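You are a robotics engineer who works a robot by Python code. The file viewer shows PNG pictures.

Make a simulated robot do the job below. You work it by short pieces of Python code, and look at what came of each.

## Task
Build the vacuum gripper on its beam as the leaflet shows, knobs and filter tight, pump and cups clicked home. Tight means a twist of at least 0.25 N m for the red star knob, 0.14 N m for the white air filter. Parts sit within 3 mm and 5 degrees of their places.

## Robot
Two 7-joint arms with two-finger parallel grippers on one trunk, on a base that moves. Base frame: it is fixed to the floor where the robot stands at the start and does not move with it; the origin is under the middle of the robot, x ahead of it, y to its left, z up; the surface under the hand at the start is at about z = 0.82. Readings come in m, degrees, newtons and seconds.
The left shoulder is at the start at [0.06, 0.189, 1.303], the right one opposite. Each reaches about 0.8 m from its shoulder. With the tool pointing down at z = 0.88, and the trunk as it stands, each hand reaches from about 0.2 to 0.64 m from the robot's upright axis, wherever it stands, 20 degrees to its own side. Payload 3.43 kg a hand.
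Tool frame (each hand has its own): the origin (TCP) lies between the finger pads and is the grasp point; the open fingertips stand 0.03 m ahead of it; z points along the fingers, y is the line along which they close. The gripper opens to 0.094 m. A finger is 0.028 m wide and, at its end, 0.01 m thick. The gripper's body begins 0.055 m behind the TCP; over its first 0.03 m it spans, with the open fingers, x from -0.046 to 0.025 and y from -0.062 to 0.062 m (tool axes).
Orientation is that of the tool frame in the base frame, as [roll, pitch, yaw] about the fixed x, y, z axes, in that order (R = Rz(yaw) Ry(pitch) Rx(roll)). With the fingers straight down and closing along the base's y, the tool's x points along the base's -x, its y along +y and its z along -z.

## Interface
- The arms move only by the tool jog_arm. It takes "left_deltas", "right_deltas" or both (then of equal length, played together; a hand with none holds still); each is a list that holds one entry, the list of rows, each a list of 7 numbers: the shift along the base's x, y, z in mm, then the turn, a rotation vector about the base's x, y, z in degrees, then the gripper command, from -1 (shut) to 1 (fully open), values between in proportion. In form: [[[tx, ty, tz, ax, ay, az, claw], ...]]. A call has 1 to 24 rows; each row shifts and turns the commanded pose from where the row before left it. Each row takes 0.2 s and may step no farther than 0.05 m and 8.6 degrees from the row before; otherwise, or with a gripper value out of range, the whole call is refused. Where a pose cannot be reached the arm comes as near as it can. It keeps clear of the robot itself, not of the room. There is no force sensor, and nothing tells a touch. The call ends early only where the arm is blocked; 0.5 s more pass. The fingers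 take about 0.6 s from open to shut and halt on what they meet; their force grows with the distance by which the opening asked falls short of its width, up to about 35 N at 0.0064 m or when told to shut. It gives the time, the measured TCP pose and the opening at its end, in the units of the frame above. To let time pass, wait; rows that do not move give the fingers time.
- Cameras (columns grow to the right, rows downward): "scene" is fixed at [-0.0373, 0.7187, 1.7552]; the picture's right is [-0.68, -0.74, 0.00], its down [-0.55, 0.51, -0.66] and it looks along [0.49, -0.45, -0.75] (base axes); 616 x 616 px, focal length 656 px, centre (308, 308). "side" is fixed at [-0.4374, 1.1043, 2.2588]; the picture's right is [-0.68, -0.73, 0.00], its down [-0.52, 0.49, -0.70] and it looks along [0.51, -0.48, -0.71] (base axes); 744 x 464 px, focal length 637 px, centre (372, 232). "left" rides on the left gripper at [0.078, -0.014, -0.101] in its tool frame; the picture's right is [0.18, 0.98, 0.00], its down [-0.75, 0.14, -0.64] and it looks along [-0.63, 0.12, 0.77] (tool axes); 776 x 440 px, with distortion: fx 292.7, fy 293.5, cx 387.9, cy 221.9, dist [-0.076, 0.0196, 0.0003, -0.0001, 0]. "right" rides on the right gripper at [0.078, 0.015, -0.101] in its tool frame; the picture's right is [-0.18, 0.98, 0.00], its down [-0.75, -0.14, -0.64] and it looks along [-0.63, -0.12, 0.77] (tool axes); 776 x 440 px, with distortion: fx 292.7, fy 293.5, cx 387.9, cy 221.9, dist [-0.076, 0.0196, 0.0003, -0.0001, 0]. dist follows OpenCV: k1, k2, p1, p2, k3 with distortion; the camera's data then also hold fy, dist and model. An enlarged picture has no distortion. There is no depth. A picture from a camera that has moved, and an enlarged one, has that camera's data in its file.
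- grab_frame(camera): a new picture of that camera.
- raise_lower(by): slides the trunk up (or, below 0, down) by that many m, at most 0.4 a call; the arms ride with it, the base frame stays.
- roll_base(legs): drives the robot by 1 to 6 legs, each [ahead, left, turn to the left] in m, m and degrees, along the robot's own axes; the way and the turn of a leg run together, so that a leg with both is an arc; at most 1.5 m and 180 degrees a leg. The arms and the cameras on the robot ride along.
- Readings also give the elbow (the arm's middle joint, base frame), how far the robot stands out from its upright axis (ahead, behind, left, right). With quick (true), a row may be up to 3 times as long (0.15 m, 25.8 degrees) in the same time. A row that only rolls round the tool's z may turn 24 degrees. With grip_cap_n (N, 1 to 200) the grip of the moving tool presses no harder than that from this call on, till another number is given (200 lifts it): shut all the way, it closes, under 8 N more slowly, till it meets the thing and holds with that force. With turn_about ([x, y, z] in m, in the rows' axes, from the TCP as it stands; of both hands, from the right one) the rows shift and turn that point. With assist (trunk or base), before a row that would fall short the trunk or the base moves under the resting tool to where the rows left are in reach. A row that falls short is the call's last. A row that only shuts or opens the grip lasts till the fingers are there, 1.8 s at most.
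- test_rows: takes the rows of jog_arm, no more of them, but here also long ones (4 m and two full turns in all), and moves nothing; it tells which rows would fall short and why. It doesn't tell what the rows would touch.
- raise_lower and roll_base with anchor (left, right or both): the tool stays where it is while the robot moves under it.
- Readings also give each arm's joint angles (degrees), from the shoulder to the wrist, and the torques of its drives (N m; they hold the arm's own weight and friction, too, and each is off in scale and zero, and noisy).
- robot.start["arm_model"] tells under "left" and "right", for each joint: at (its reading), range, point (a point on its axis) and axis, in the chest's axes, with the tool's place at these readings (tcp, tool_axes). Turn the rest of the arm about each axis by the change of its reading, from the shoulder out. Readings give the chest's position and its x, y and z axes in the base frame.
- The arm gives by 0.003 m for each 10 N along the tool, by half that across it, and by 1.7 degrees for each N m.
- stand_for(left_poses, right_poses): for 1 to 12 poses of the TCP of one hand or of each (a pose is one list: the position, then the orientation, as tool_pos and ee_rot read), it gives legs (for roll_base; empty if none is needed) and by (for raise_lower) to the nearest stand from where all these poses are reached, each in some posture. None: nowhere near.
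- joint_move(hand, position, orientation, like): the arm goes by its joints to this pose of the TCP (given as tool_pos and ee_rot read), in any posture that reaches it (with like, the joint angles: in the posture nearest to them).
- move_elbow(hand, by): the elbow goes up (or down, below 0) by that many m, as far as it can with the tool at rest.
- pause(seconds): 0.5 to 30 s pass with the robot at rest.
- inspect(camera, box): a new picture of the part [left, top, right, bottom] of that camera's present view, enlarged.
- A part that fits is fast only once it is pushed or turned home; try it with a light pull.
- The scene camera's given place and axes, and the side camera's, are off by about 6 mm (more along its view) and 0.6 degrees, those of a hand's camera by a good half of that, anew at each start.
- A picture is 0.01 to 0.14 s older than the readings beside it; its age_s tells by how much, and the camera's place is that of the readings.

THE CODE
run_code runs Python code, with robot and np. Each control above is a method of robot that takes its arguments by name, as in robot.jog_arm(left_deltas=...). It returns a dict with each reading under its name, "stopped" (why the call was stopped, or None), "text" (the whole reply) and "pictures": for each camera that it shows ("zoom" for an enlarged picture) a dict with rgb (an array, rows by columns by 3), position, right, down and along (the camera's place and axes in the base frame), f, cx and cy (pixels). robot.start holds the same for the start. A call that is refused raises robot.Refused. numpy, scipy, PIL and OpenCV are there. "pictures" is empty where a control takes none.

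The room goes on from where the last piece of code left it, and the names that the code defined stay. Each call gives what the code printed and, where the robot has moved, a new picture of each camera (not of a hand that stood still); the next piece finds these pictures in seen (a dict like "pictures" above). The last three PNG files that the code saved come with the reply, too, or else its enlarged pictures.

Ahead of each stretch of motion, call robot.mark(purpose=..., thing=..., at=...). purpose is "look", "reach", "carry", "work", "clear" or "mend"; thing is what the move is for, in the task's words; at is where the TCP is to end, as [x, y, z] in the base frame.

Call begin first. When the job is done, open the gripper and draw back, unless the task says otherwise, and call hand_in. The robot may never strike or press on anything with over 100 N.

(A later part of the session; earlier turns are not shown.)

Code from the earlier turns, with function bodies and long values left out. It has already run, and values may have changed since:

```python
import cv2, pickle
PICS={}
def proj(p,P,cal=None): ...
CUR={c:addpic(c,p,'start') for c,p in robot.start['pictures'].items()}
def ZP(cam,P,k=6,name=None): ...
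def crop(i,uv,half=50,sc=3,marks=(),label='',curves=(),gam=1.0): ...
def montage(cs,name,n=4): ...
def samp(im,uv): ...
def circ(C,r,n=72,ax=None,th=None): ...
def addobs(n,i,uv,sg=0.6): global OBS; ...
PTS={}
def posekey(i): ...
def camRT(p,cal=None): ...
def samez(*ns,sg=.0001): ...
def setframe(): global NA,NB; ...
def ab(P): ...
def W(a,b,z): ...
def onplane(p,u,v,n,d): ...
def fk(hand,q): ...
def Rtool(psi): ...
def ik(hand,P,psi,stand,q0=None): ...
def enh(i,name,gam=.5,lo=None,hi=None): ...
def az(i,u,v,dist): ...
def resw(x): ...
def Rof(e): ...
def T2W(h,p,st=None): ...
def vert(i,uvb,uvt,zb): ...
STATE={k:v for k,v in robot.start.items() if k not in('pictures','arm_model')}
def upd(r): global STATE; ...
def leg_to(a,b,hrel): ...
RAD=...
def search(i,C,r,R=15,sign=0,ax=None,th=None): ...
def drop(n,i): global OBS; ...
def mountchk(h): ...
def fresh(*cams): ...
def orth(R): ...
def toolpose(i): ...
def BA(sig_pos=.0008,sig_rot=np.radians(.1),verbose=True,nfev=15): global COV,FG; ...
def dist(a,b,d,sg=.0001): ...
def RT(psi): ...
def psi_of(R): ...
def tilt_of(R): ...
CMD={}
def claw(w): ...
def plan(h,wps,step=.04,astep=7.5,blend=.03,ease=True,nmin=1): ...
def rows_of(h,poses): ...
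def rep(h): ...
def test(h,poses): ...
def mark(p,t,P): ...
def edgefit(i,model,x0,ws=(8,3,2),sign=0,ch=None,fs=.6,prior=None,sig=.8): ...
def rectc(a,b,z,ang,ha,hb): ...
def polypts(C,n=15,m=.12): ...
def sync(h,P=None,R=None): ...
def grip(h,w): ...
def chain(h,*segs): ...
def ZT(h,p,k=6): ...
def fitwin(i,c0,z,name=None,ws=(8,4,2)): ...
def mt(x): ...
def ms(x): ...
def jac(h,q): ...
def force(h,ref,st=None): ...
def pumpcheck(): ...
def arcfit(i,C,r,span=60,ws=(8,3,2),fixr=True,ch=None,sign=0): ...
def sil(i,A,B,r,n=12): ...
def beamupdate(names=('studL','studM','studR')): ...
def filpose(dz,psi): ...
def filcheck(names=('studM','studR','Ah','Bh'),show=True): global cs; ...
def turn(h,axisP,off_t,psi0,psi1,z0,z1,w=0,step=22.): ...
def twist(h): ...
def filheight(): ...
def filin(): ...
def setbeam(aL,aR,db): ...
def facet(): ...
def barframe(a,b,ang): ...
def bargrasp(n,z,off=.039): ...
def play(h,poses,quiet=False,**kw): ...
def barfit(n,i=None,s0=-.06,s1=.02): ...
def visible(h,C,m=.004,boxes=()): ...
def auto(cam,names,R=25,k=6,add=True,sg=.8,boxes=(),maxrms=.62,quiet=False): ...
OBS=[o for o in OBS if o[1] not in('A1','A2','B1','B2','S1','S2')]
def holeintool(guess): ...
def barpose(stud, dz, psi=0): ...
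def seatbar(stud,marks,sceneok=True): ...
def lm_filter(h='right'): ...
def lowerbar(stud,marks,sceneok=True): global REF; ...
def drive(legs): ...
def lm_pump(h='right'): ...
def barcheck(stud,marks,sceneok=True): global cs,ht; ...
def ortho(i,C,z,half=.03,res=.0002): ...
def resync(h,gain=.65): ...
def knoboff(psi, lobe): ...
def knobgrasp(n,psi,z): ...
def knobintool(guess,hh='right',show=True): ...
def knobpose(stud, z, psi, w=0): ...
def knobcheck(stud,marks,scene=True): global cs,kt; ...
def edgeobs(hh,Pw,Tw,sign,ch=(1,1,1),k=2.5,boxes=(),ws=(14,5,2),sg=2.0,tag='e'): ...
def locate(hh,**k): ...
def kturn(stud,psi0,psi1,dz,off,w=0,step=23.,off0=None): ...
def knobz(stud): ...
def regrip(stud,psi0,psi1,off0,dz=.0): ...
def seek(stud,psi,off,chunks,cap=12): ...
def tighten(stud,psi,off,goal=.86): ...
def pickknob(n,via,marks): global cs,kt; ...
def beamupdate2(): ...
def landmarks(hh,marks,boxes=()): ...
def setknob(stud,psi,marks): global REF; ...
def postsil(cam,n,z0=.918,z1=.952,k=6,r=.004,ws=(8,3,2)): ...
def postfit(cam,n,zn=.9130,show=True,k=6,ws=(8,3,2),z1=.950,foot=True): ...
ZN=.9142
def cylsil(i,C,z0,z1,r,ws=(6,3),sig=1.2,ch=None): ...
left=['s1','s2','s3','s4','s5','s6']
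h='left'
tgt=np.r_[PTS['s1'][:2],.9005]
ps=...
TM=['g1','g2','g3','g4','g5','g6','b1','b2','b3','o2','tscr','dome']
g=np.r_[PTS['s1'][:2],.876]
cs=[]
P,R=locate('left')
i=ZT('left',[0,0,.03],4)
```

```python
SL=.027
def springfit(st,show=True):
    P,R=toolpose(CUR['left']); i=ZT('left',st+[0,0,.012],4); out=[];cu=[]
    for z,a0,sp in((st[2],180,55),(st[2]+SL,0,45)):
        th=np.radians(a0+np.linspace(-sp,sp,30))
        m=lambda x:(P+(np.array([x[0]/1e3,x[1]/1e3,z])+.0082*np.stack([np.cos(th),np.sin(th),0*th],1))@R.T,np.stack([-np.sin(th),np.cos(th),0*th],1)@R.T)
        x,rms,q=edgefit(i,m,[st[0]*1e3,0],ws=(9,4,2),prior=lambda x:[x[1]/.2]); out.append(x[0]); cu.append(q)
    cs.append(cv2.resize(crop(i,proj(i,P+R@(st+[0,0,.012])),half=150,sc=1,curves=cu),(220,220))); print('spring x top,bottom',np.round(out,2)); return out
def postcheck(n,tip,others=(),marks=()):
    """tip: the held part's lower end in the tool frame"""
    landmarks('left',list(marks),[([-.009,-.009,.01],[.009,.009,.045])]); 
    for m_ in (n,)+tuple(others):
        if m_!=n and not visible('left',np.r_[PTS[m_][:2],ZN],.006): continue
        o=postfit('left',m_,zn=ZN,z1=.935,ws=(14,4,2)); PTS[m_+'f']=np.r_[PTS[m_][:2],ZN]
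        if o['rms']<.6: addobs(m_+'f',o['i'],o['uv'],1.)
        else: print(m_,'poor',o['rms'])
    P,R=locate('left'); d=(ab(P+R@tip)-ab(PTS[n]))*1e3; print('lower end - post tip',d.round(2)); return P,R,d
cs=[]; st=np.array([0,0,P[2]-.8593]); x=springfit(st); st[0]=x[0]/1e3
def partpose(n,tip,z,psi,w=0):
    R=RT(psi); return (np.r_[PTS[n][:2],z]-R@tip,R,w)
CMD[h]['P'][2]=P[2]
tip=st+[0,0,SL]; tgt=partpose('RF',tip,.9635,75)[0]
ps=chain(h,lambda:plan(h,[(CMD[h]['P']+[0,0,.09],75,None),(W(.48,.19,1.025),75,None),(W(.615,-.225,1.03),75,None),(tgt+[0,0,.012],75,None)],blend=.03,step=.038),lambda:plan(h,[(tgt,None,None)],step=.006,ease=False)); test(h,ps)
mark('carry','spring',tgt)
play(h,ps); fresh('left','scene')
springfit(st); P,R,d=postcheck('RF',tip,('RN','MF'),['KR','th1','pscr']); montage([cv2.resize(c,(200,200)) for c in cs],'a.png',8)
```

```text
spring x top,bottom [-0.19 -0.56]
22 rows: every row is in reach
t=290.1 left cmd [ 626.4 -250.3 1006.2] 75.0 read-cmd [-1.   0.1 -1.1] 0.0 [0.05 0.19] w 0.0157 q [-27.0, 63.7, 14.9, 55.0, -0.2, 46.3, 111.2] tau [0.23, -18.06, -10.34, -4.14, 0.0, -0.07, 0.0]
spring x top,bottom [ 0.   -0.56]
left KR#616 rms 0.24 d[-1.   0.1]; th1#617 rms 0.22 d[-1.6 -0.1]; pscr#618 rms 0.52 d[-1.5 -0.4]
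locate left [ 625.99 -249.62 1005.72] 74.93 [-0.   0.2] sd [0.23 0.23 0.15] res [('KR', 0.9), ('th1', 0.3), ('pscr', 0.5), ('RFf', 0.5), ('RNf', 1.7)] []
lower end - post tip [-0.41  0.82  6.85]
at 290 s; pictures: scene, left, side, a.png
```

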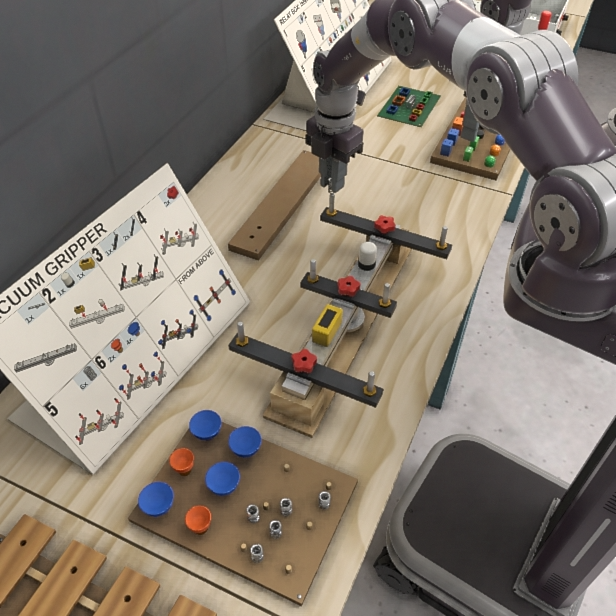

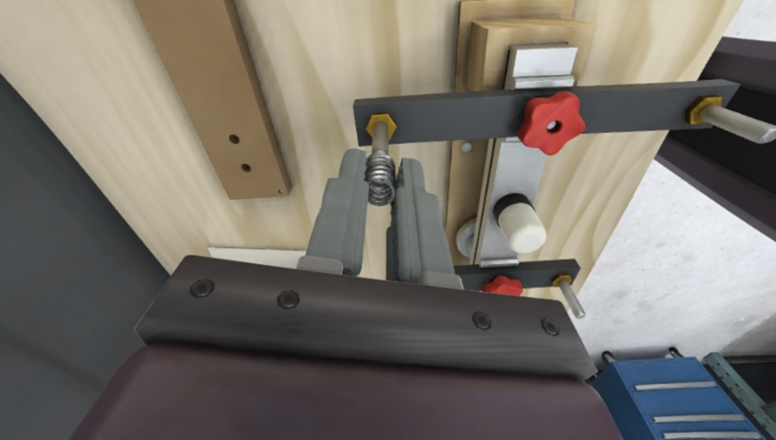

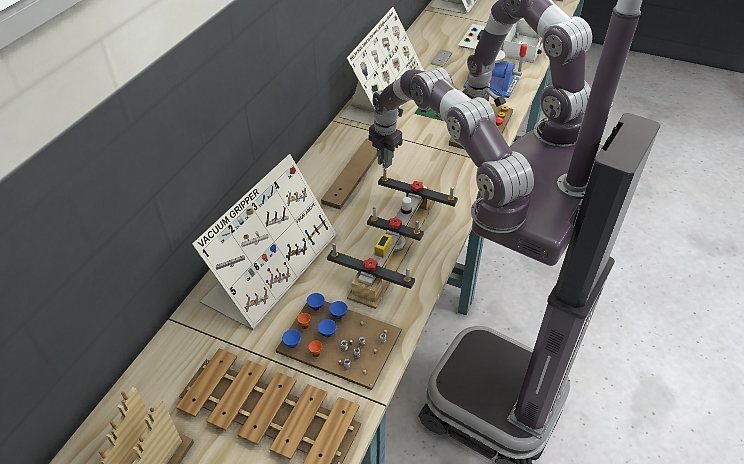

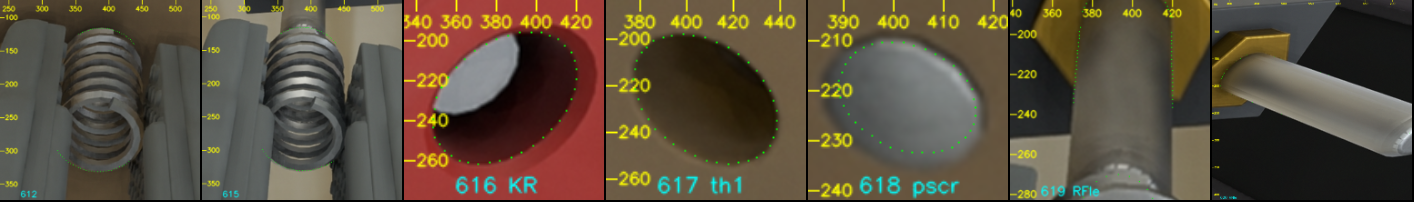

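```python
resync(h,.7); REF=STATE
mark('carry','spring',partpose('RF',tip,ZN,75)[0])
play(h,[partpose('RF',tip,z,75) for z in(.959,.955,.951,.947)]); F=force(h,REF); fresh('left','scene')
cs=[]; x2=springfit(st); P,R,d=postcheck('RF',tip,(),['KR','th1'])
assert d[2]<-6 and abs(x2[0]-st[0]*1e3)<.8 and F[2]<5
resync(h,.6)
play(h,[partpose('RF',tip,z,75) for z in(.938,.928,.920,.916,.9145)]); F=force(h,REF); fresh('left','scene')
x2=springfit(st); landmarks('left',['KR','th1']); P,R=locate('left'); print('lower end - nut',((ab(P+R@tip)-ab(PTS['RFf']))*1e3).round(2))
i=ZP('scene',PTS['RFf']+[0,0,.02],6); cs.append(crop(i,proj(i,PTS['RFf']+[0,0,.02]),half=100,sc=1))
montage([cv2.resize(c,(200,200)) for c in cs],'a.png',8)
```

```text
resync left [-0.41  0.68 -0.45] [ 0.18  0.08 -0.07]
t=291.1 left cmd [ 626.4 -250.3  989.7] 75.0 read-cmd [0.1 0.4 0.9] 0.0 [-0.04  0.22] w 0.0157 q [-27.0, 66.2, 14.7, 53.3, -0.2, 45.8, 111.2] tau [-0.27, -18.47, -10.31, -4.3, -0.04, -0.16, -0.04]
  force on tool (a,b,z) [ 0.5  0.6 -0.2] Mz 0.05 dtau [-0.5  -0.41  0.03 -0.16 -0.04 -0.09 -0.04]
spring x top,bottom [ 0.01 -0.55]
left KR#624 rms 0.22 d[ 1.1 -1.5]; th1#625 rms 0.21 d[ 0.7 -1.5]
locate left [ 626.67 -249.95  990.85] 74.99 [-0.05  0.19] sd [0.31 0.23 0.19] res [('KR', 0.1), ('th1', 0.1), ('RFf', 0.2)] []
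lower end - post tip [ 0.23  0.49 -8.01]
resync left [0.27 0.35 1.19] [ 0.15  0.11 -0.01]
t=292.4 left cmd [ 626.4 -250.3  957.2] 75.0 read-cmd [-0.7 -1.1  0.6] 0.0 [0.05 0.19] w 0.0157 q [-27.1, 71.5, 14.3, 49.8, -0.2, 44.3, 111.3] tau [0.41, -17.97, -10.32, -4.5, 0.03, -0.12, -0.05]
  force on tool (a,b,z) [-1.4  0.6  0.6] Mz 0.04 dtau [ 0.18  0.09  0.02 -0.36  0.03 -0.05 -0.05]
spring x top,bottom [ 0.61 -0.51]
left KR#630 rms 0.21 d[0.8 0. ]; th1#631 rms 0.19 d[-0.9  0.2]
locate left [ 626.05 -250.31  957.8 ] 74.97 [-0.02  0.23] sd [0.34 0.2  0.17] res [('KR', 0.2), ('th1', 0.1)] []
lower end - nut [-0.36  0.15  0.94]
at 292 s; pictures: scene, left, side, a.png
```

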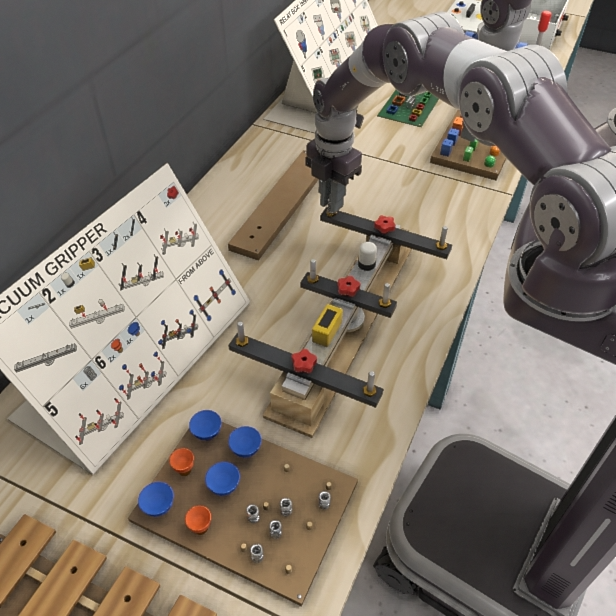

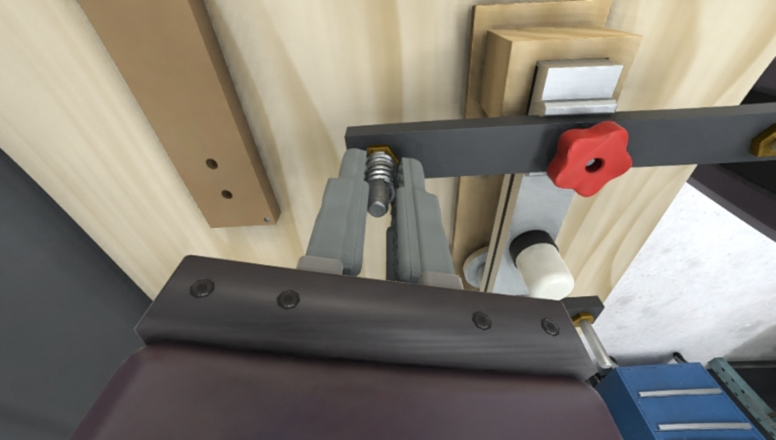

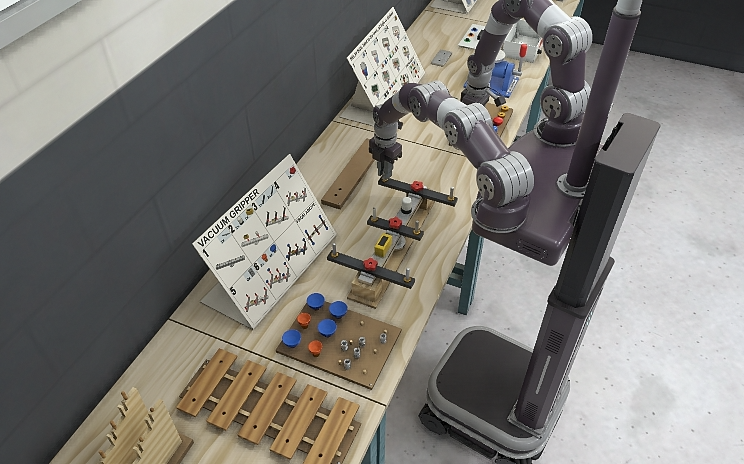

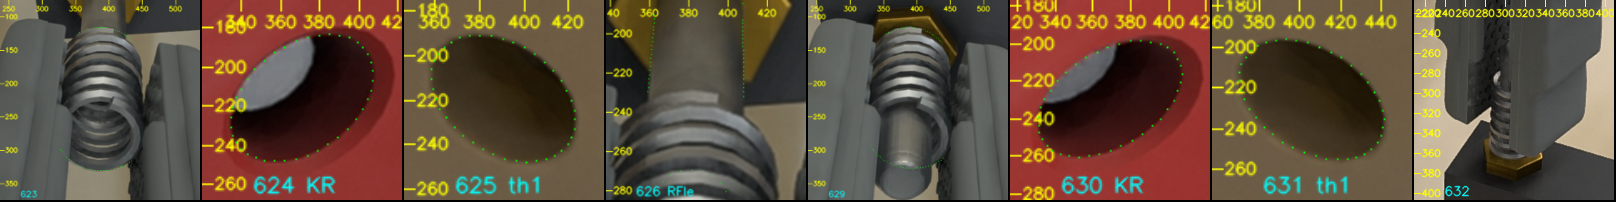

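```python
def bow(A,B,z,amin=.465):
    """via points from above A to above B at height z, kept away from the shoulder"""
    a,b=ab(A),ab(B); out=[]
    for f_ in(.1,.5,.9):
        p=a+(b-a)*f_
        if np.hypot(p[0]-.2,p[1]-.055)<amin-.2 and f_==.5: p[0]=amin
        out.append((W(p[0],p[1],z),f_))
    return out
def slow(h,tgt): return lambda:plan(h,[(tgt,None,None)],step=.006,ease=False)
def fetchspring(n,psi):
    global cs,st,tip
    mark('clear','spring',CMD[h]['P']+[0,0,.045])
    play(h,grip(h,.030),quiet=True)
    tgt=np.r_[PTS[n][:2],.9005]; p0=psi_of(CMD[h]['R']); A=CMD[h]['P']
    wps=[(np.r_[A[:2],1.0],p0,.032)]+[(P_,p0+(psi-p0)*f_,.033) for P_,f_ in bow(A,tgt,1.01)]+[(np.r_[tgt[:2],.975],psi,.033),(tgt+[0,0,.012],psi,.033)]
    ps=chain(h,lambda:plan(h,wps,blend=.025,step=.04),slow(h,tgt)); test(h,ps)
    mark('reach','spring',tgt)
    play(h,ps); fresh('left')
    cs=[]; auto('left',TM,maxrms=.95); P,R=locate('left'); assert np.linalg.norm(P-tgt)<.005
    i=ZP('left',PTS[n]-[0,0,.012],4); cs.append(crop(i,proj(i,PTS[n]-[0,0,.012]),half=130,sc=1,curves=[proj(i,circ(np.r_[PTS[n][:2],z],.0082)) for z in(.8323,.8593)]))
    resync(h,.75); g=np.r_[PTS[n][:2],.8765]
    play(h,chain(h,lambda:plan(h,[(g,psi,.026)],step=.009),lambda:grip(h,0))); fresh('left')
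    assert abs(STATE['left_width']-.0158)<.001
    auto('left',TM,maxrms=.95,quiet=True); P,R=locate('left')
    st=np.array([0,0,P[2]-.8593]); st[0]=(R.T@(PTS[n]-P))[0]; x=springfit(st); st[0]=x[0]/1e3; tip=np.array([(x[1]+.4)/1e3,0,st[2]+SL]); CMD[h]['P'][2]=P[2]
def carryspring(n,psi,others,marks):
    global cs
    tgt=partpose(n,tip,.9635,psi)[0]; p0=psi_of(CMD[h]['R']); A=CMD[h]['P']
    wps=[(np.r_[A[:2],.985],p0,None)]+[(P_,p0+(psi-p0)*f_,None) for P_,f_ in bow(A,tgt,1.028)]+[(tgt+[0,0,.012],psi,None)]
    ps=chain(h,lambda:plan(h,wps,blend=.025,step=.038),slow(h,tgt)); test(h,ps)
    mark('carry','spring',tgt)
    play(h,ps); fresh('left','scene')
    x=springfit(st); P,R,d=postcheck(n,tip,others,marks); montage([cv2.resize(c,(150,150)) for c in cs],'a.png',9)
    assert abs(x[0]-st[0]*1e3)<.8
    return d
TM=['g1','g2','g3','g4','g5','g6','b1','b2','b3','o2','tscr']
fetchspring('s2',75)
d=carryspring('RN',50,('RF',),['KR'])
```

```text
21 rows: every row is in reach
t=298.2 left cmd [404.6 273.9 900.5] 75.0 read-cmd [ 0.7 -2.1  1.7] -0.1 [ 0.19 -0.05] w 0.0326 q [55.1, 46.4, 44.2, 92.3, -3.6, -3.1, 32.4] tau [-0.27, -12.42, -6.33, -0.53, -0.03, -0.11, -0.02]
left g1#634 rms 0.56 d[0.3 0.8]; g2#635 rms 0.38 d[0.7 0.7]; g4#636 rms 0.55 d[0.7 0.2]; b2#637 rms 0.25 d[-0.1  0.5]
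locate left [405.77 271.65 901.44] 74.9 [ 0.14 -0.06] sd [0.21 0.19 0.2 ] res [('g1', 1.1), ('g2', 0.3), ('g4', 0.6), ('b2', 0.9)] []
resync left [ 1.21 -2.27  0.94] [ 0.   -0.16 -0.1 ]
t=300.7 left cmd [404.6 273.9 876.5] 75.0 read-cmd [-1.  -2.1 -0.6] 0.3 [ 0.07 -0.12] w 0.0158 q [55.5, 51.4, 44.6, 88.0, -2.6, -3.9, 31.5] tau [-0.41, -12.17, -6.27, -0.77, 0.04, 0.02, -0.03]
locate left [404.01 272.95 876.01] 75.36 [ 0.02 -0.21] sd [0.2  0.19 0.25] res [('g1', 3.9), ('g2', 1.1), ('b2', 1.3)] []
spring x top,bottom [-1.31 -1.84]
23 rows: every row is in reach
t=306.4 left cmd [ 401.7 -251.3 1007.2] 50.0 read-cmd [-0.5  0.   1.2] 0.1 [0.13 0.15] w 0.0157 q [-48.0, 42.4, 19.8, 102.5, -0.8, 15.3, 108.0] tau [0.07, -13.7, -8.21, -2.11, -0.05, -0.13, 0.0]
spring x top,bottom [-0.92 -2.  ]
left KR#647 rms 0.44 d[0.9 0.5]
locate left [ 401.85 -250.5  1008.69] 50.08 [0.12 0.16] sd [0.31 0.32 0.37] res [('KR', 0.5), ('RNf', 1.7)] []
lower end - post tip [0.2  0.92 8.78]
at 306 s; pictures: scene, left, side, a.png
```

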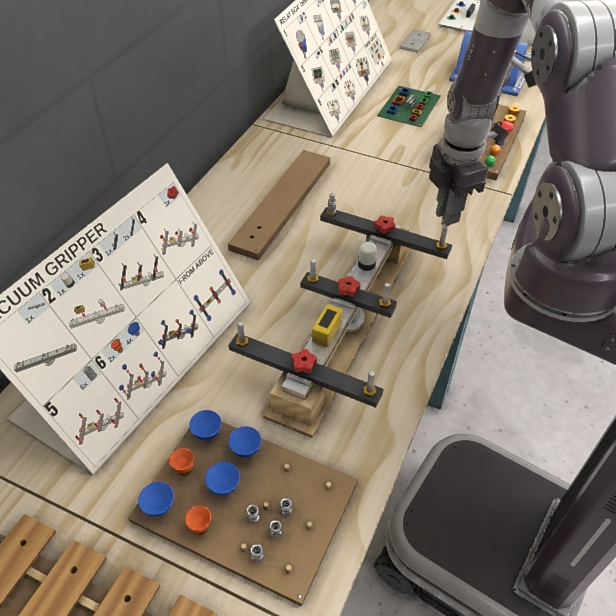

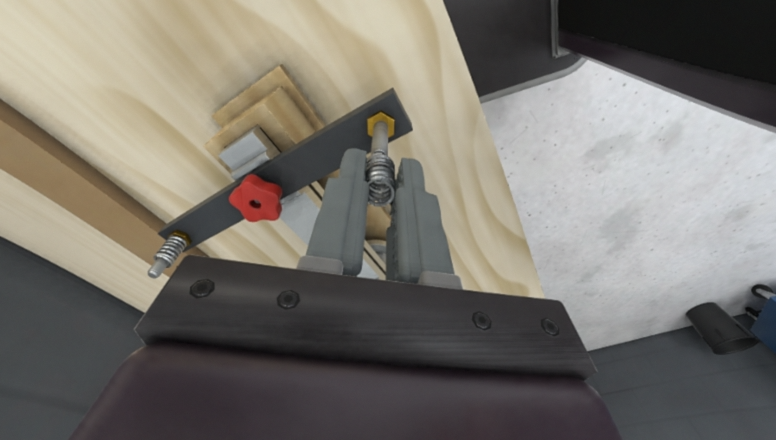

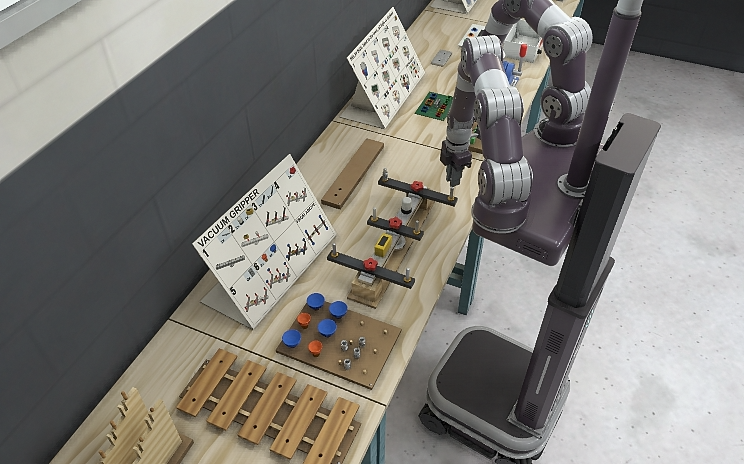

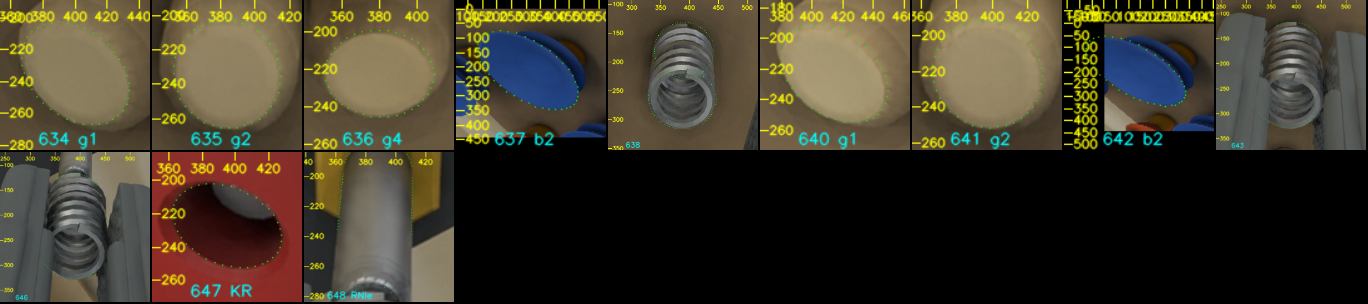

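```python
def lowerspring(n,psi,marks):
    global REF,cs
    resync(h,.7); REF=STATE; mark('carry','spring',partpose(n,tip,ZN,psi)[0])
    play(h,[partpose(n,tip,z,psi) for z in(.959,.955,.950,.942,.932,.923,.917,.9143)]); F=force(h,REF); fresh('left')
    cs=[]; x2=springfit(st); landmarks('left',marks); P,R=locate('left'); d=(ab(P+R@tip)-ab(np.r_[PTS[n][:2],ZN]))*1e3; print('lower end - nut',d.round(2))
    assert abs(x2[1]-(tip[0]*1e3-.4))<1.0 and d[2]<3 and F[2]<6
lowerspring('RN',50,['KR'])
fetchspring('s3',75)
d=carryspring('MF',75,('MN',),['KM','KR','filb'])
```

```text
resync left [0.11 0.79 1.48] [ 0.19 -0.05  0.08]
t=308.4 left cmd [ 401.7 -251.3  958. ] 50.0 read-cmd [-1.  -0.2 -0.3] 0.1 [-0.36  0.04] w 0.0157 q [-47.8, 50.4, 21.6, 97.1, 1.3, 11.0, 105.7] tau [0.48, -12.51, -7.46, -2.17, 0.01, -0.11, -0.08]
  force on tool (a,b,z) [-1.3  0.5  3.8] Mz 0.03 dtau [ 0.41  1.19  0.75 -0.06  0.06  0.02 -0.08]
spring x top,bottom [-0.35 -1.66]
left 
locate left [ 401.97 -251.37  957.47] 50.12 [-0.37 -0.01] sd [0.74 0.62 0.58] res [] []
lower end - nut [-0.06 -0.08 -0.45]
21 rows: every row is in reach
t=314.1 left cmd [450.9 306.8 900.5] 75.0 read-cmd [-2.4  0.3  0.9] 0.2 [-0.07  0.12] w 0.0327 q [53.9, 70.8, 0.1, 108.2, -1.0, 0.8, 31.4] tau [-0.11, -14.83, -7.0, -0.71, -0.03, -0.09, -0.05]
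left g1#652 rms 0.70 d[0.4 1.1]; g2#653 rms 0.44 d[0.5 0.8]; b2#654 rms 0.16 d[0.4 1. ]; b3#655 rms 0.24 d[0.4 1.1]
locate left [449.03 306.65 900.95] 75.13 [0.01 0.03] sd [0.24 0.19 0.16] res [('g1', 1.2), ('g2', 0.8), ('b2', 0.2), ('b3', 0.2)] []
resync left [-1.85 -0.1   0.45] [0.03 0.01 0.13]
t=316.7 left cmd [450.9 306.8 876.5] 75.0 read-cmd [-1.4 -0.2  0.4] 0.1 [-0.37 -0.21] w 0.0161 q [53.7, 74.8, 0.7, 104.2, -1.8, 0.4, 32.2] tau [0.53, -14.11, -7.17, -1.11, -0.11, -0.02, 0.02]
locate left [450.15 306.3  877.04] 75.04 [-0.3  -0.17] sd [0.18 0.16 0.12] res [('g1', 0.6), ('g2', 0.5), ('g4', 0.2), ('b2', 0.2)] []
spring x top,bottom [-1.01 -1.46]
19 rows: every row is in reach
t=321.6 left cmd [ 582.9  -71.2 1008.2] 75.0 read-cmd [-2.8 -0.3  0.6] 0.2 [-0.05  0.22] w 0.0159 q [-9.9, 55.5, -0.5, 105.8, -0.3, 19.2, 94.3] tau [0.22, -14.82, -8.37, -2.59, -0.05, -0.07, -0.03]
spring x top,bottom [-1.01 -1.91]
left KM#666 rms 0.45 d[-0.1  0.4]
locate left [ 582.16  -71.35 1008.26] 75.12 [-0.03  0.13] sd [0.27 0.28 0.35] res [('KM', 0.2), ('MFf', 1.6), ('MNf', 0.6)] []
lower end - post tip [-0.79 -0.02  7.32]
at 322 s; pictures: scene, left, side, a.png
```

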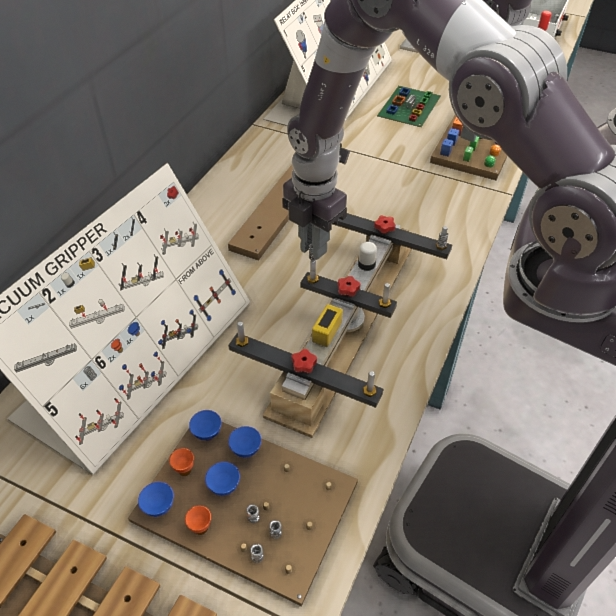

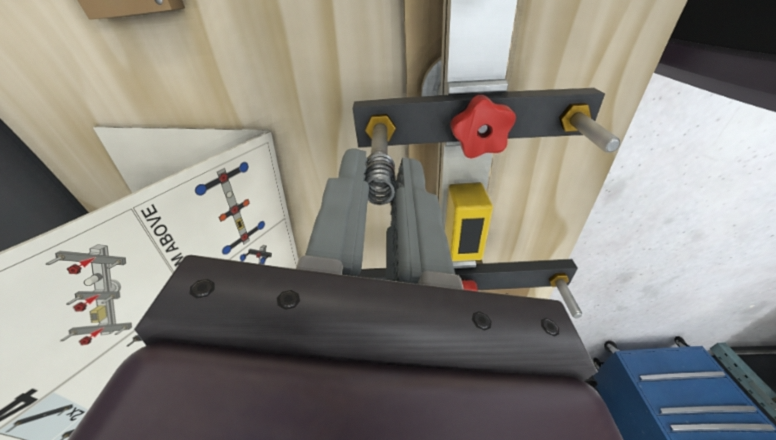

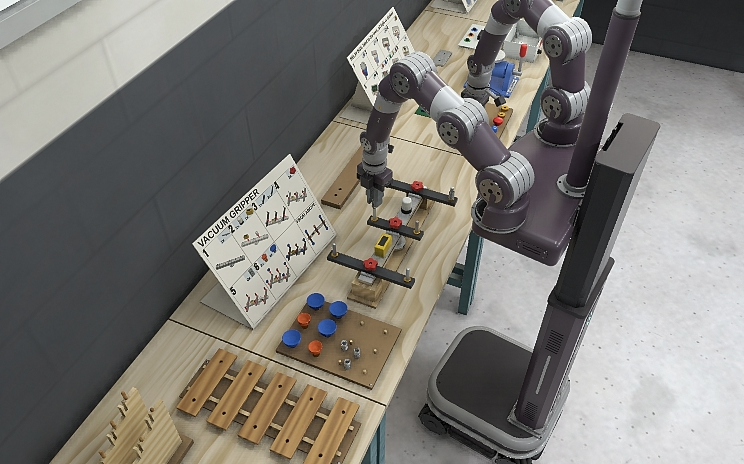

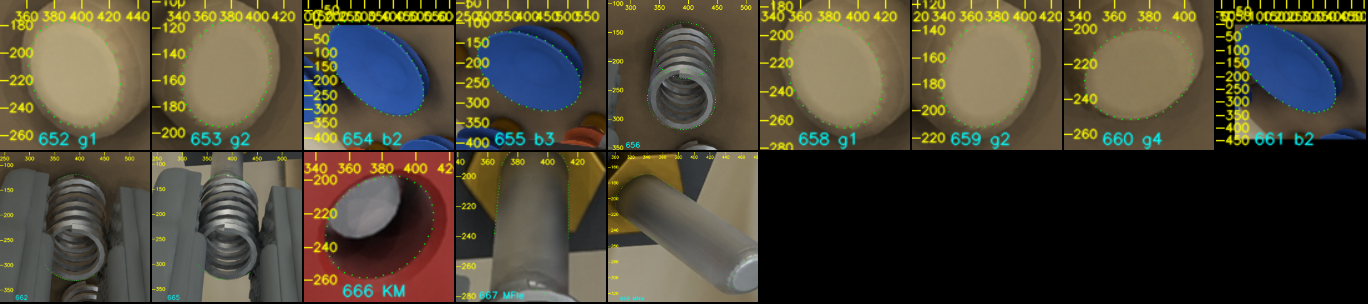

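```python
def lowerspring(n,psi,marks):
    global REF,cs
    resync(h,.7); REF=STATE; mark('carry','spring',partpose(n,tip,ZN,psi)[0])
    play(h,[partpose(n,tip,z,psi) for z in(.959,.955,.950,.942,.932,.923,.9175,.915)]); F=force(h,REF); fresh('left')
    cs=[]; x2=springfit(st); landmarks('left',marks); P,R=locate('left'); d=(ab(P+R@tip)-ab(np.r_[PTS[n][:2],ZN]))*1e3; print('lower end - nut',d.round(2))
    assert abs(x2[1]-(tip[0]*1e3-.4))<1.1 and d[2]<3.5 and F[2]<6
lowerspring('MF',75,['KM'])
fetchspring('s4',75)
d=carryspring('MN',75,(),['KM','filb'])
```

```text
resync left [-0.76 -0.13  0.01] [0.11 0.08 0.12]
t=323.5 left cmd [582.9 -71.2 959.7] 75.0 read-cmd [ 1.  -0.6  0.8] 0.2 [-0.05  0.22] w 0.0159 q [-9.7, 62.4, 1.4, 100.9, -0.4, 15.3, 94.3] tau [-0.04, -15.71, -8.12, -2.0, -0.02, -0.15, -0.02]
  force on tool (a,b,z) [ 3.1 -0.4 -2.2] Mz -0.0 dtau [-0.26 -0.89  0.25  0.59  0.03 -0.08  0.01]
spring x top,bottom [-0.38 -1.86]
left KM#671 rms 0.23 d[0.6 0.4]
locate left [583.05 -70.44 960.22] 75.21 [-0.07  0.2 ] sd [0.38 0.29 0.53] res [('KM', 0.1)] []
lower end - nut [0.06 0.93 1.28]
17 rows: every row is in reach
t=328.6 left cmd [488.8 335.7 900.5] 75.0 read-cmd [ 0.2  1.8 -0.9] 0.0 [-0.1   0.03] w 0.0327 q [52.8, 69.3, 7.5, 91.7, -0.2, 11.4, 31.4] tau [-0.09, -15.41, -7.82, -1.71, -0.05, -0.09, 0.01]
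left g3#673 rms 0.40 d[0.  0.2]; g4#674 rms 0.42 d[0.2 0.1]; g6#675 rms 0.53 d[ 0.2 -0. ]; b3#676 rms 0.51 d[0.1 0.4]; tscr#677 rms 0.31 d[ 0.3 -0.1]
locate left [489.47 335.96 900.  ] 74.96 [-0.14  0.04] sd [0.19 0.19 0.19] res [('g3', 0.7), ('g4', 0.7), ('g6', 0.1), ('b3', 0.9), ('tscr', 0.5)] []
resync left [ 0.62  0.27 -0.5 ] [-0.02  0.15 -0.04]
t=331.0 left cmd [488.8 335.7 876.5] 75.0 read-cmd [-0.5  0.5  0.7] 0.0 [-0.22 -0.04] w 0.0162 q [52.8, 72.9, 7.9, 88.6, -0.1, 10.6, 31.3] tau [0.09, -15.02, -7.92, -1.82, -0.01, -0.08, -0.04]
locate left [488.26 335.18 877.9 ] 74.96 [-0.24 -0.06] sd [0.17 0.17 0.17] res [('g3', 0.4), ('g4', 0.8), ('g6', 0.5), ('b3', 1.4), ('tscr', 0.3)] []
spring x top,bottom [-0.14 -2.11]
19 rows: every row is in reach
t=336.0 left cmd [ 446.8  -71.9 1009.1] 75.0 read-cmd [-0.3 -0.2 -2. ] 0.0 [-0.19  0.05] w 0.0162 q [-19.2, 33.9, 27.3, 118.9, 18.0, -0.2, 85.3] tau [-0.46, -11.1, -6.94, -1.01, -0.02, -0.2, 0.0]
spring x top,bottom [-0.33 -0.73]
left KM#689 rms 0.28 d[ 0.3 -0.1]
locate left [ 446.42  -72.7  1006.44] 74.98 [-0.14  0.06] sd [0.28 0.32 0.43] res [('KM', 0.2), ('MNf', 0.3)] []
lower end - post tip [-0.54 -0.76  4.64]
at 336 s; pictures: scene, left, side, a.png
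```

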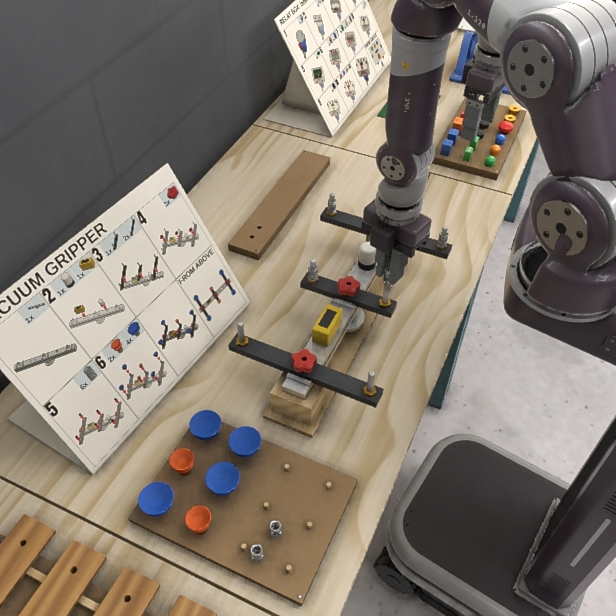

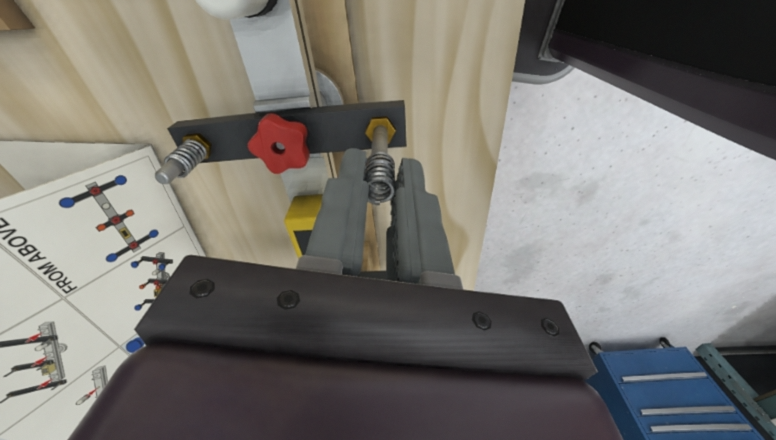

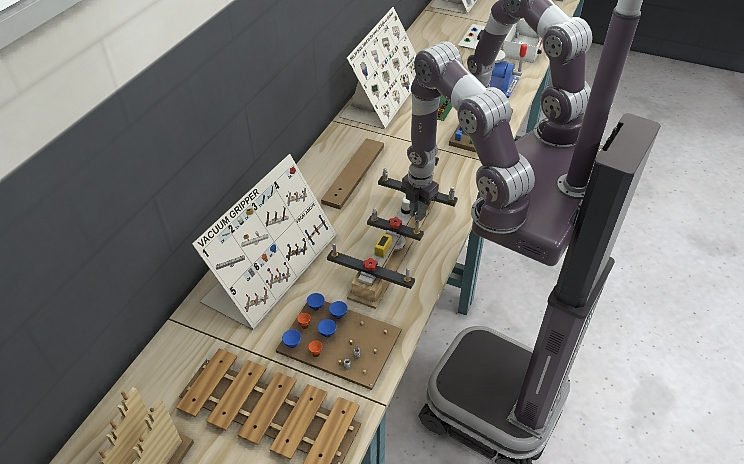

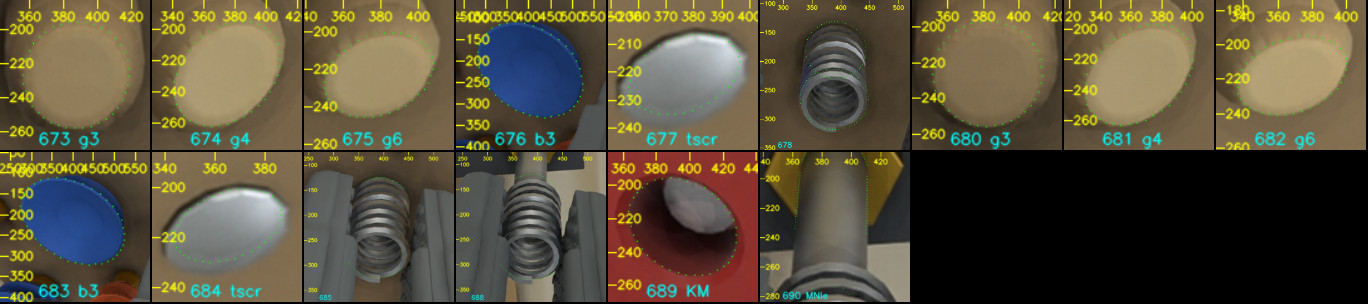

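```python
tip[0]=-0.0003
lowerspring('MN',75,['KM'])
montage([cv2.resize(c,(200,200)) for c in cs],'a.png',6)
```

```text
resync left [-0.43 -0.81 -2.66] [ 0.    0.15 -0.02]
t=337.8 left cmd [447.2 -70.5 960.6] 75.0 read-cmd [-0.4 -2.1 -0.2] 0.0 [-0.22 -0.04] w 0.0161 q [-18.7, 30.7, 48.9, 100.3, 17.4, 0.1, 85.3] tau [0.78, -9.93, -6.02, -0.27, -0.05, -0.07, 0.0]
  force on tool (a,b,z) [-1.1 -4.4  1.7] Mz 0.01 dtau [ 1.24  1.17  0.92  0.74 -0.03  0.13  0.  ]
spring x top,bottom [0.07 0.73]
left KM#693 rms 0.47 d[ 0.1 -0.7]
locate left [446.84 -71.88 961.11] 74.99 [-0.16  0.02] sd [0.27 0.42 0.49] res [('KM', 0.2)] []
lower end - nut [-0.5  -1.35  1.3 ]
Traceback (most recent call last):
  File "code119", line 2, in <module>
    lowerspring('MN',75,['KM'])
    ~~~~~~~~~~~^^^^^^^^^^^^^^^^
  File "code116", line 7, in lowerspring
    assert abs(x2[1]-(tip[0]*1e3-.4))<1.1 and d[2]<3.5 and F[2]<6
           ^^^^^^^^^^^^^^^^^^^^^^^^^^^^^^^^^^^^^^^^^^^^^^^^^^^^^^
AssertionError
at 338 s; pictures: scene, left, side, 963_zoom.png, 964_zoom.png
```

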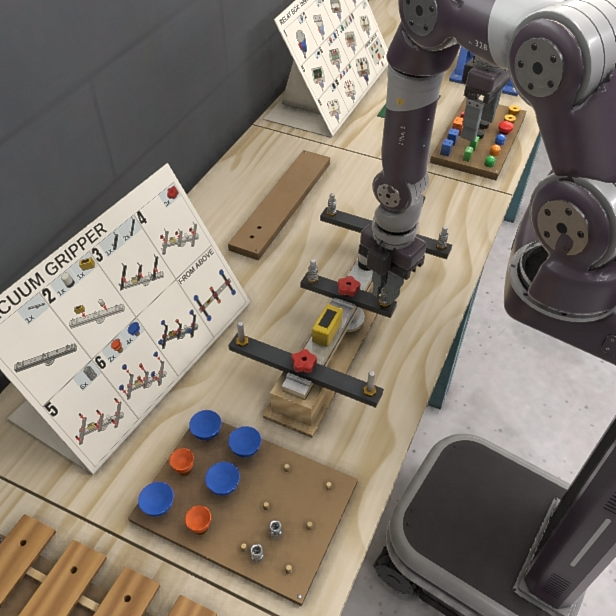

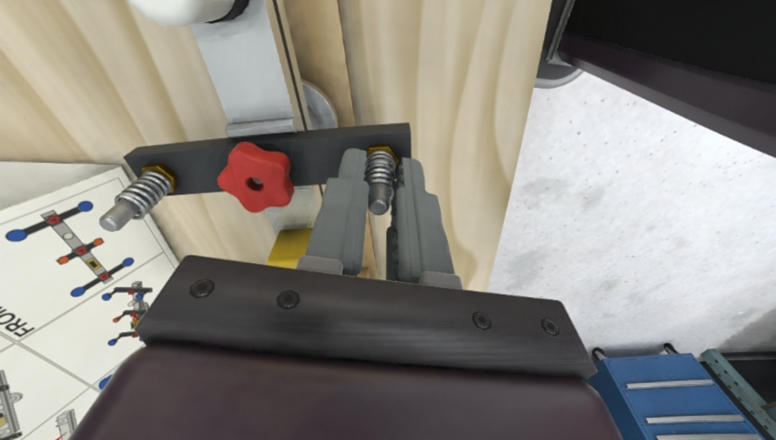

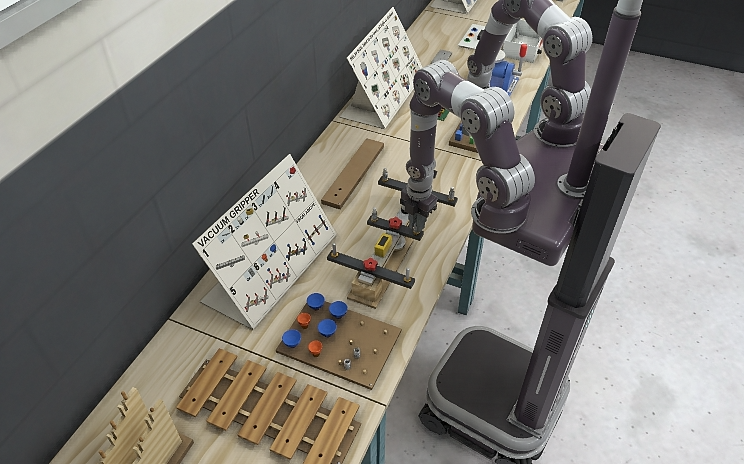

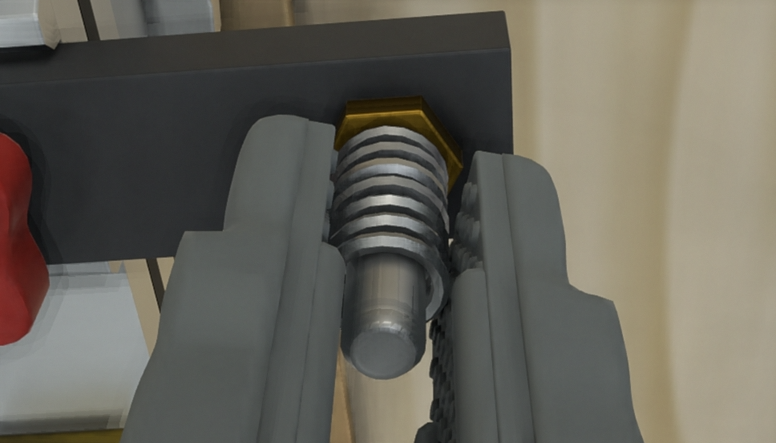

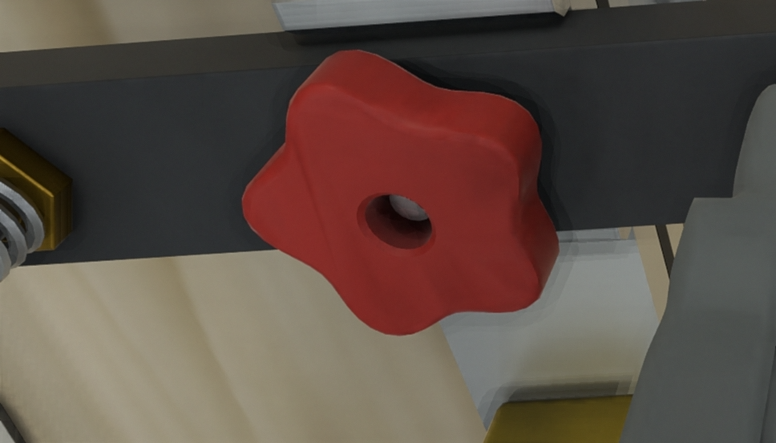

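```python
fetchspring('s5',75)
print(st,tip)
c0=list(cs)
d=carryspring('LF',75,('LN',),['KL','KM'])
```

```text
17 rows: every row is in reach
t=343.9 left cmd [449.4 342.9 900.5] 75.0 read-cmd [-1.6 -1.3  1. ] 0.0 [ 0.19 -0.05] w 0.0336 q [57.8, 51.3, 40.7, 75.2, 0.7, 12.7, 25.6] tau [-0.31, -13.58, -7.99, -2.41, -0.07, -0.17, 0.01]
left g3#695 rms 0.38 d[1.4 0.4]; g4#696 rms 0.39 d[1.9 0.3]; b3#697 rms 0.53 d[1.2 0.5]
locate left [448.69 341.69 900.62] 74.93 [ 0.08 -0.09] sd [0.23 0.21 0.2 ] res [('g3', 0.8), ('g4', 0.7), ('b3', 0.9)] []
resync left [-0.72 -1.17  0.12] [-0.05 -0.11 -0.07]
t=346.2 left cmd [449.4 342.9 876.5] 75.0 read-cmd [0.6 1.5 0.5] 0.0 [-0.05 -0.19] w 0.016 q [58.0, 56.3, 40.0, 71.3, 0.7, 12.5, 25.4] tau [0.13, -13.92, -7.76, -2.09, -0.02, -0.07, -0.03]
locate left [449.19 343.85 877.26] 74.99 [-0.13 -0.23] sd [0.17 0.16 0.15] res [('g3', 0.4), ('g4', 0.7), ('b3', 0.5), ('tscr', 0.6)] []
spring x top,bottom [ 0.26 -0.03]
[0.0003 0.     0.018 ] [0.0004 0.     0.045 ]
16 rows: every row is in reach
t=349.8 left cmd [ 627.7  108.7 1008.5] 75.0 read-cmd [-0.5  1.6 -0.8] 0.0 [-0.05 -0.19] w 0.016 q [15.9, 41.3, 32.7, 76.8, 0.4, 29.2, 67.8] tau [0.12, -15.01, -9.15, -2.95, 0.02, -0.15, -0.05]
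spring x top,bottom [ 0.33 -0.06]
left KL#708 rms 0.48 d[0.7 1.6]
locate left [ 627.97  109.47 1008.51] 75.06 [-0.02 -0.2 ] sd [0.33 0.32 0.41] res [('KL', 2.7), ('LFf', 20.5), ('LNf', 1.1)] []
lower end - post tip [0.25 0.61 7.35]
at 350 s; pictures: scene, left, side, a.png
```

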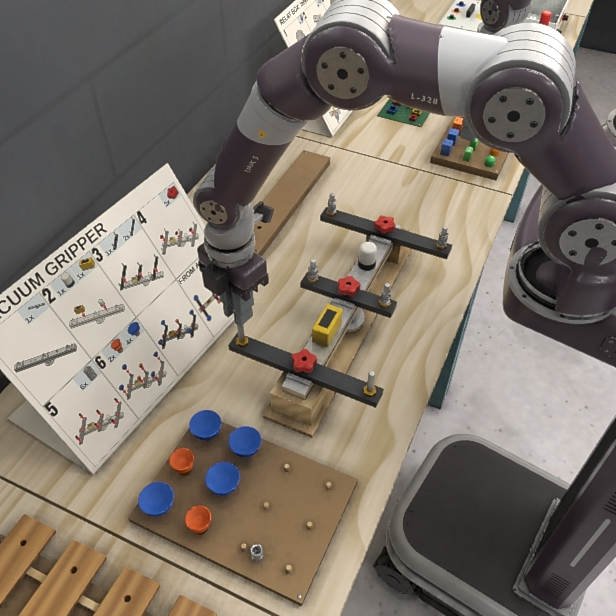

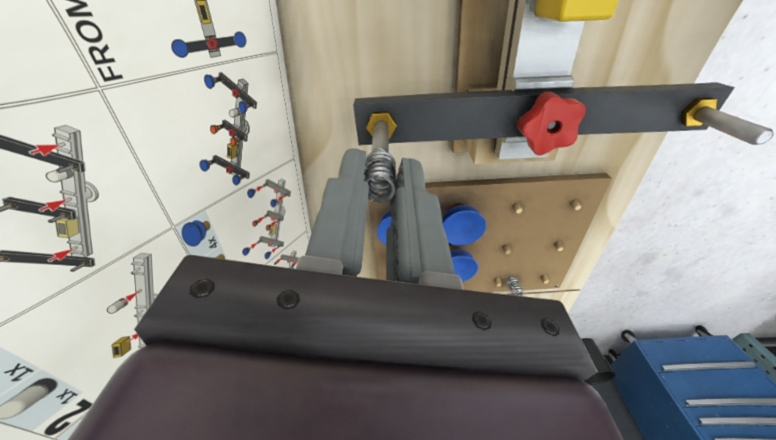

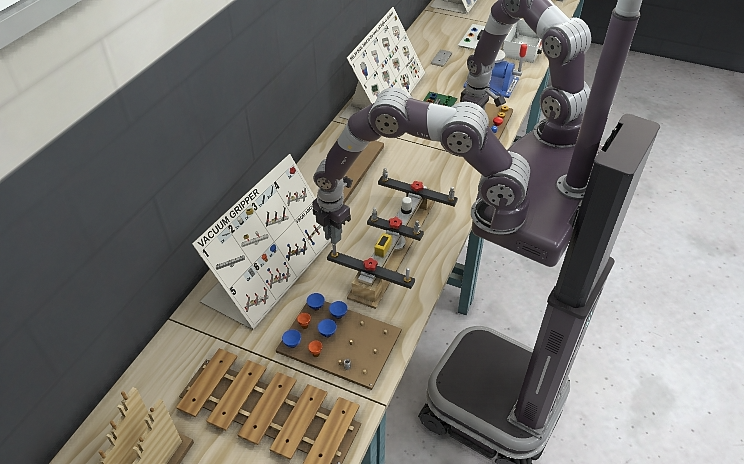

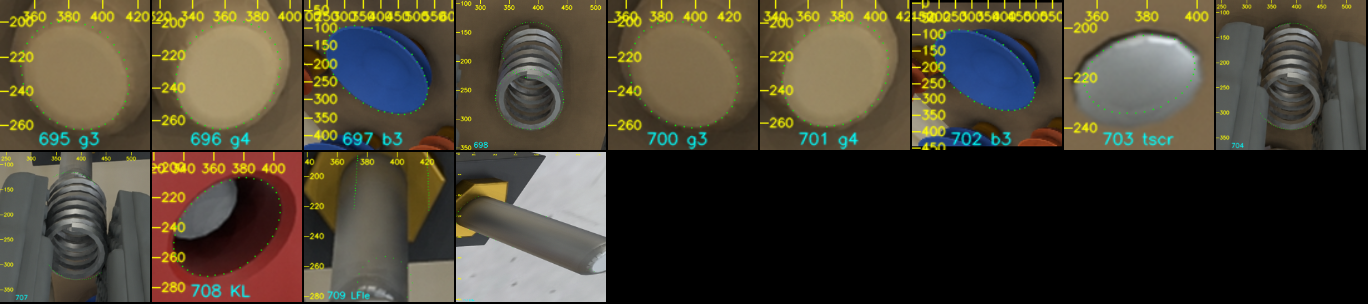

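```python
cs=[]
drop('LFf') if False else None
OBS=[o for o in OBS if not (o[0]==709)]
P,R=locate('left')
i=ZP('left',np.r_[PTS['LF'][:2],.93],6)
c=crop(i,proj(i,np.r_[PTS['LF'][:2],.93]),half=160,sc=2,curves=[proj(i,circ(np.r_[PTS['LF'][:2],z],.005)) for z in (ZN,.93,.95)])
montage([c],'a.png',1)
print((ab(P+R@tip)-ab(PTS['LF']))*1e3)
```

```text
locate left [ 627.55  109.5  1007.63] 75.01 [-0.1  -0.21] sd [0.27 0.29 0.38] res [('KL', 0.8), ('LNf', 0.9)] []
[-0.2311  0.6389  6.4763]
at 350 s; pictures: a.png
```

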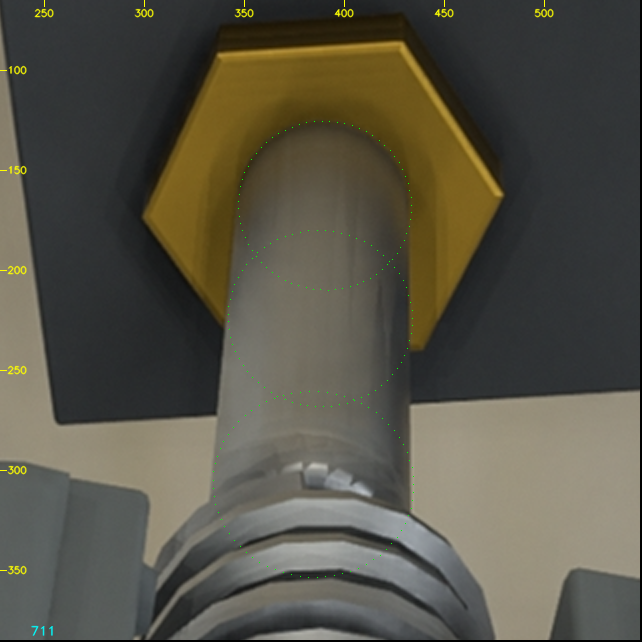

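```python
def lowerspring(n,psi,marks):
    global REF,cs
    resync(h,.7); REF=STATE; mark('carry','spring',partpose(n,tip,ZN,psi)[0])
    play(h,[partpose(n,tip,z,psi) for z in(.959,.955,.950,.942,.932,.923,.9175,.915)]); F=force(h,REF); fresh('left')
    cs=[]; x2=springfit(st); landmarks('left',marks); P,R=locate('left'); d=(ab(P+R@tip)-ab(np.r_[PTS[n][:2],ZN]))*1e3; print('lower end - nut',d.round(2))
    assert abs(x2[1]-(tip[0]*1e3-.4))<1.8 and abs(x2[0]-st[0]*1e3)<.9 and d[2]<3.5 and F[2]<6
lowerspring('LF',75,['KL'])
c0=list(cs)
# check reach for LN ahead
r=robot.test_rows(left_deltas=[rows_of('left',[(np.r_[PTS['LF'][:2],1.01],RT(75),0.03),(np.r_[PTS['LN'][:2],1.01],RT(75),0.03),(np.r_[PTS['LN'][:2],.96],RT(75),0.03)])]); print(r['text'][:400])
montage([cv2.resize(c,(200,200)) for c in cs],'a.png',6)
```

```text
resync left [-0.15  0.81 -0.83] [-0.23  0.01  0.01]
t=351.6 left cmd [627.7 108.7 960. ] 75.0 read-cmd [0.4 0.8 0. ] 0.0 [ 0.29 -0.08] w 0.016 q [15.8, 48.6, 33.6, 72.3, 0.2, 25.1, 68.1] tau [0.19, -15.89, -9.17, -2.98, -0.1, -0.28, -0.05]
  force on tool (a,b,z) [ 1.2 -0.2 -1.4] Mz 0.01 dtau [ 0.07 -0.88 -0.02 -0.03 -0.12 -0.13  0.  ]
spring x top,bottom [ 1.16 -0.26]
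left KL#714 rms 0.19 d[ 0.8 -0.2]
locate left [627.91 109.6  959.6 ] 75.05 [ 0.23 -0.08] sd [0.45 0.25 0.46] res [('KL', 0.1)] []
lower end - nut [0.38 0.85 0.45]
every row is in reach
at 352 s; pictures: scene, left, side, a.png
```

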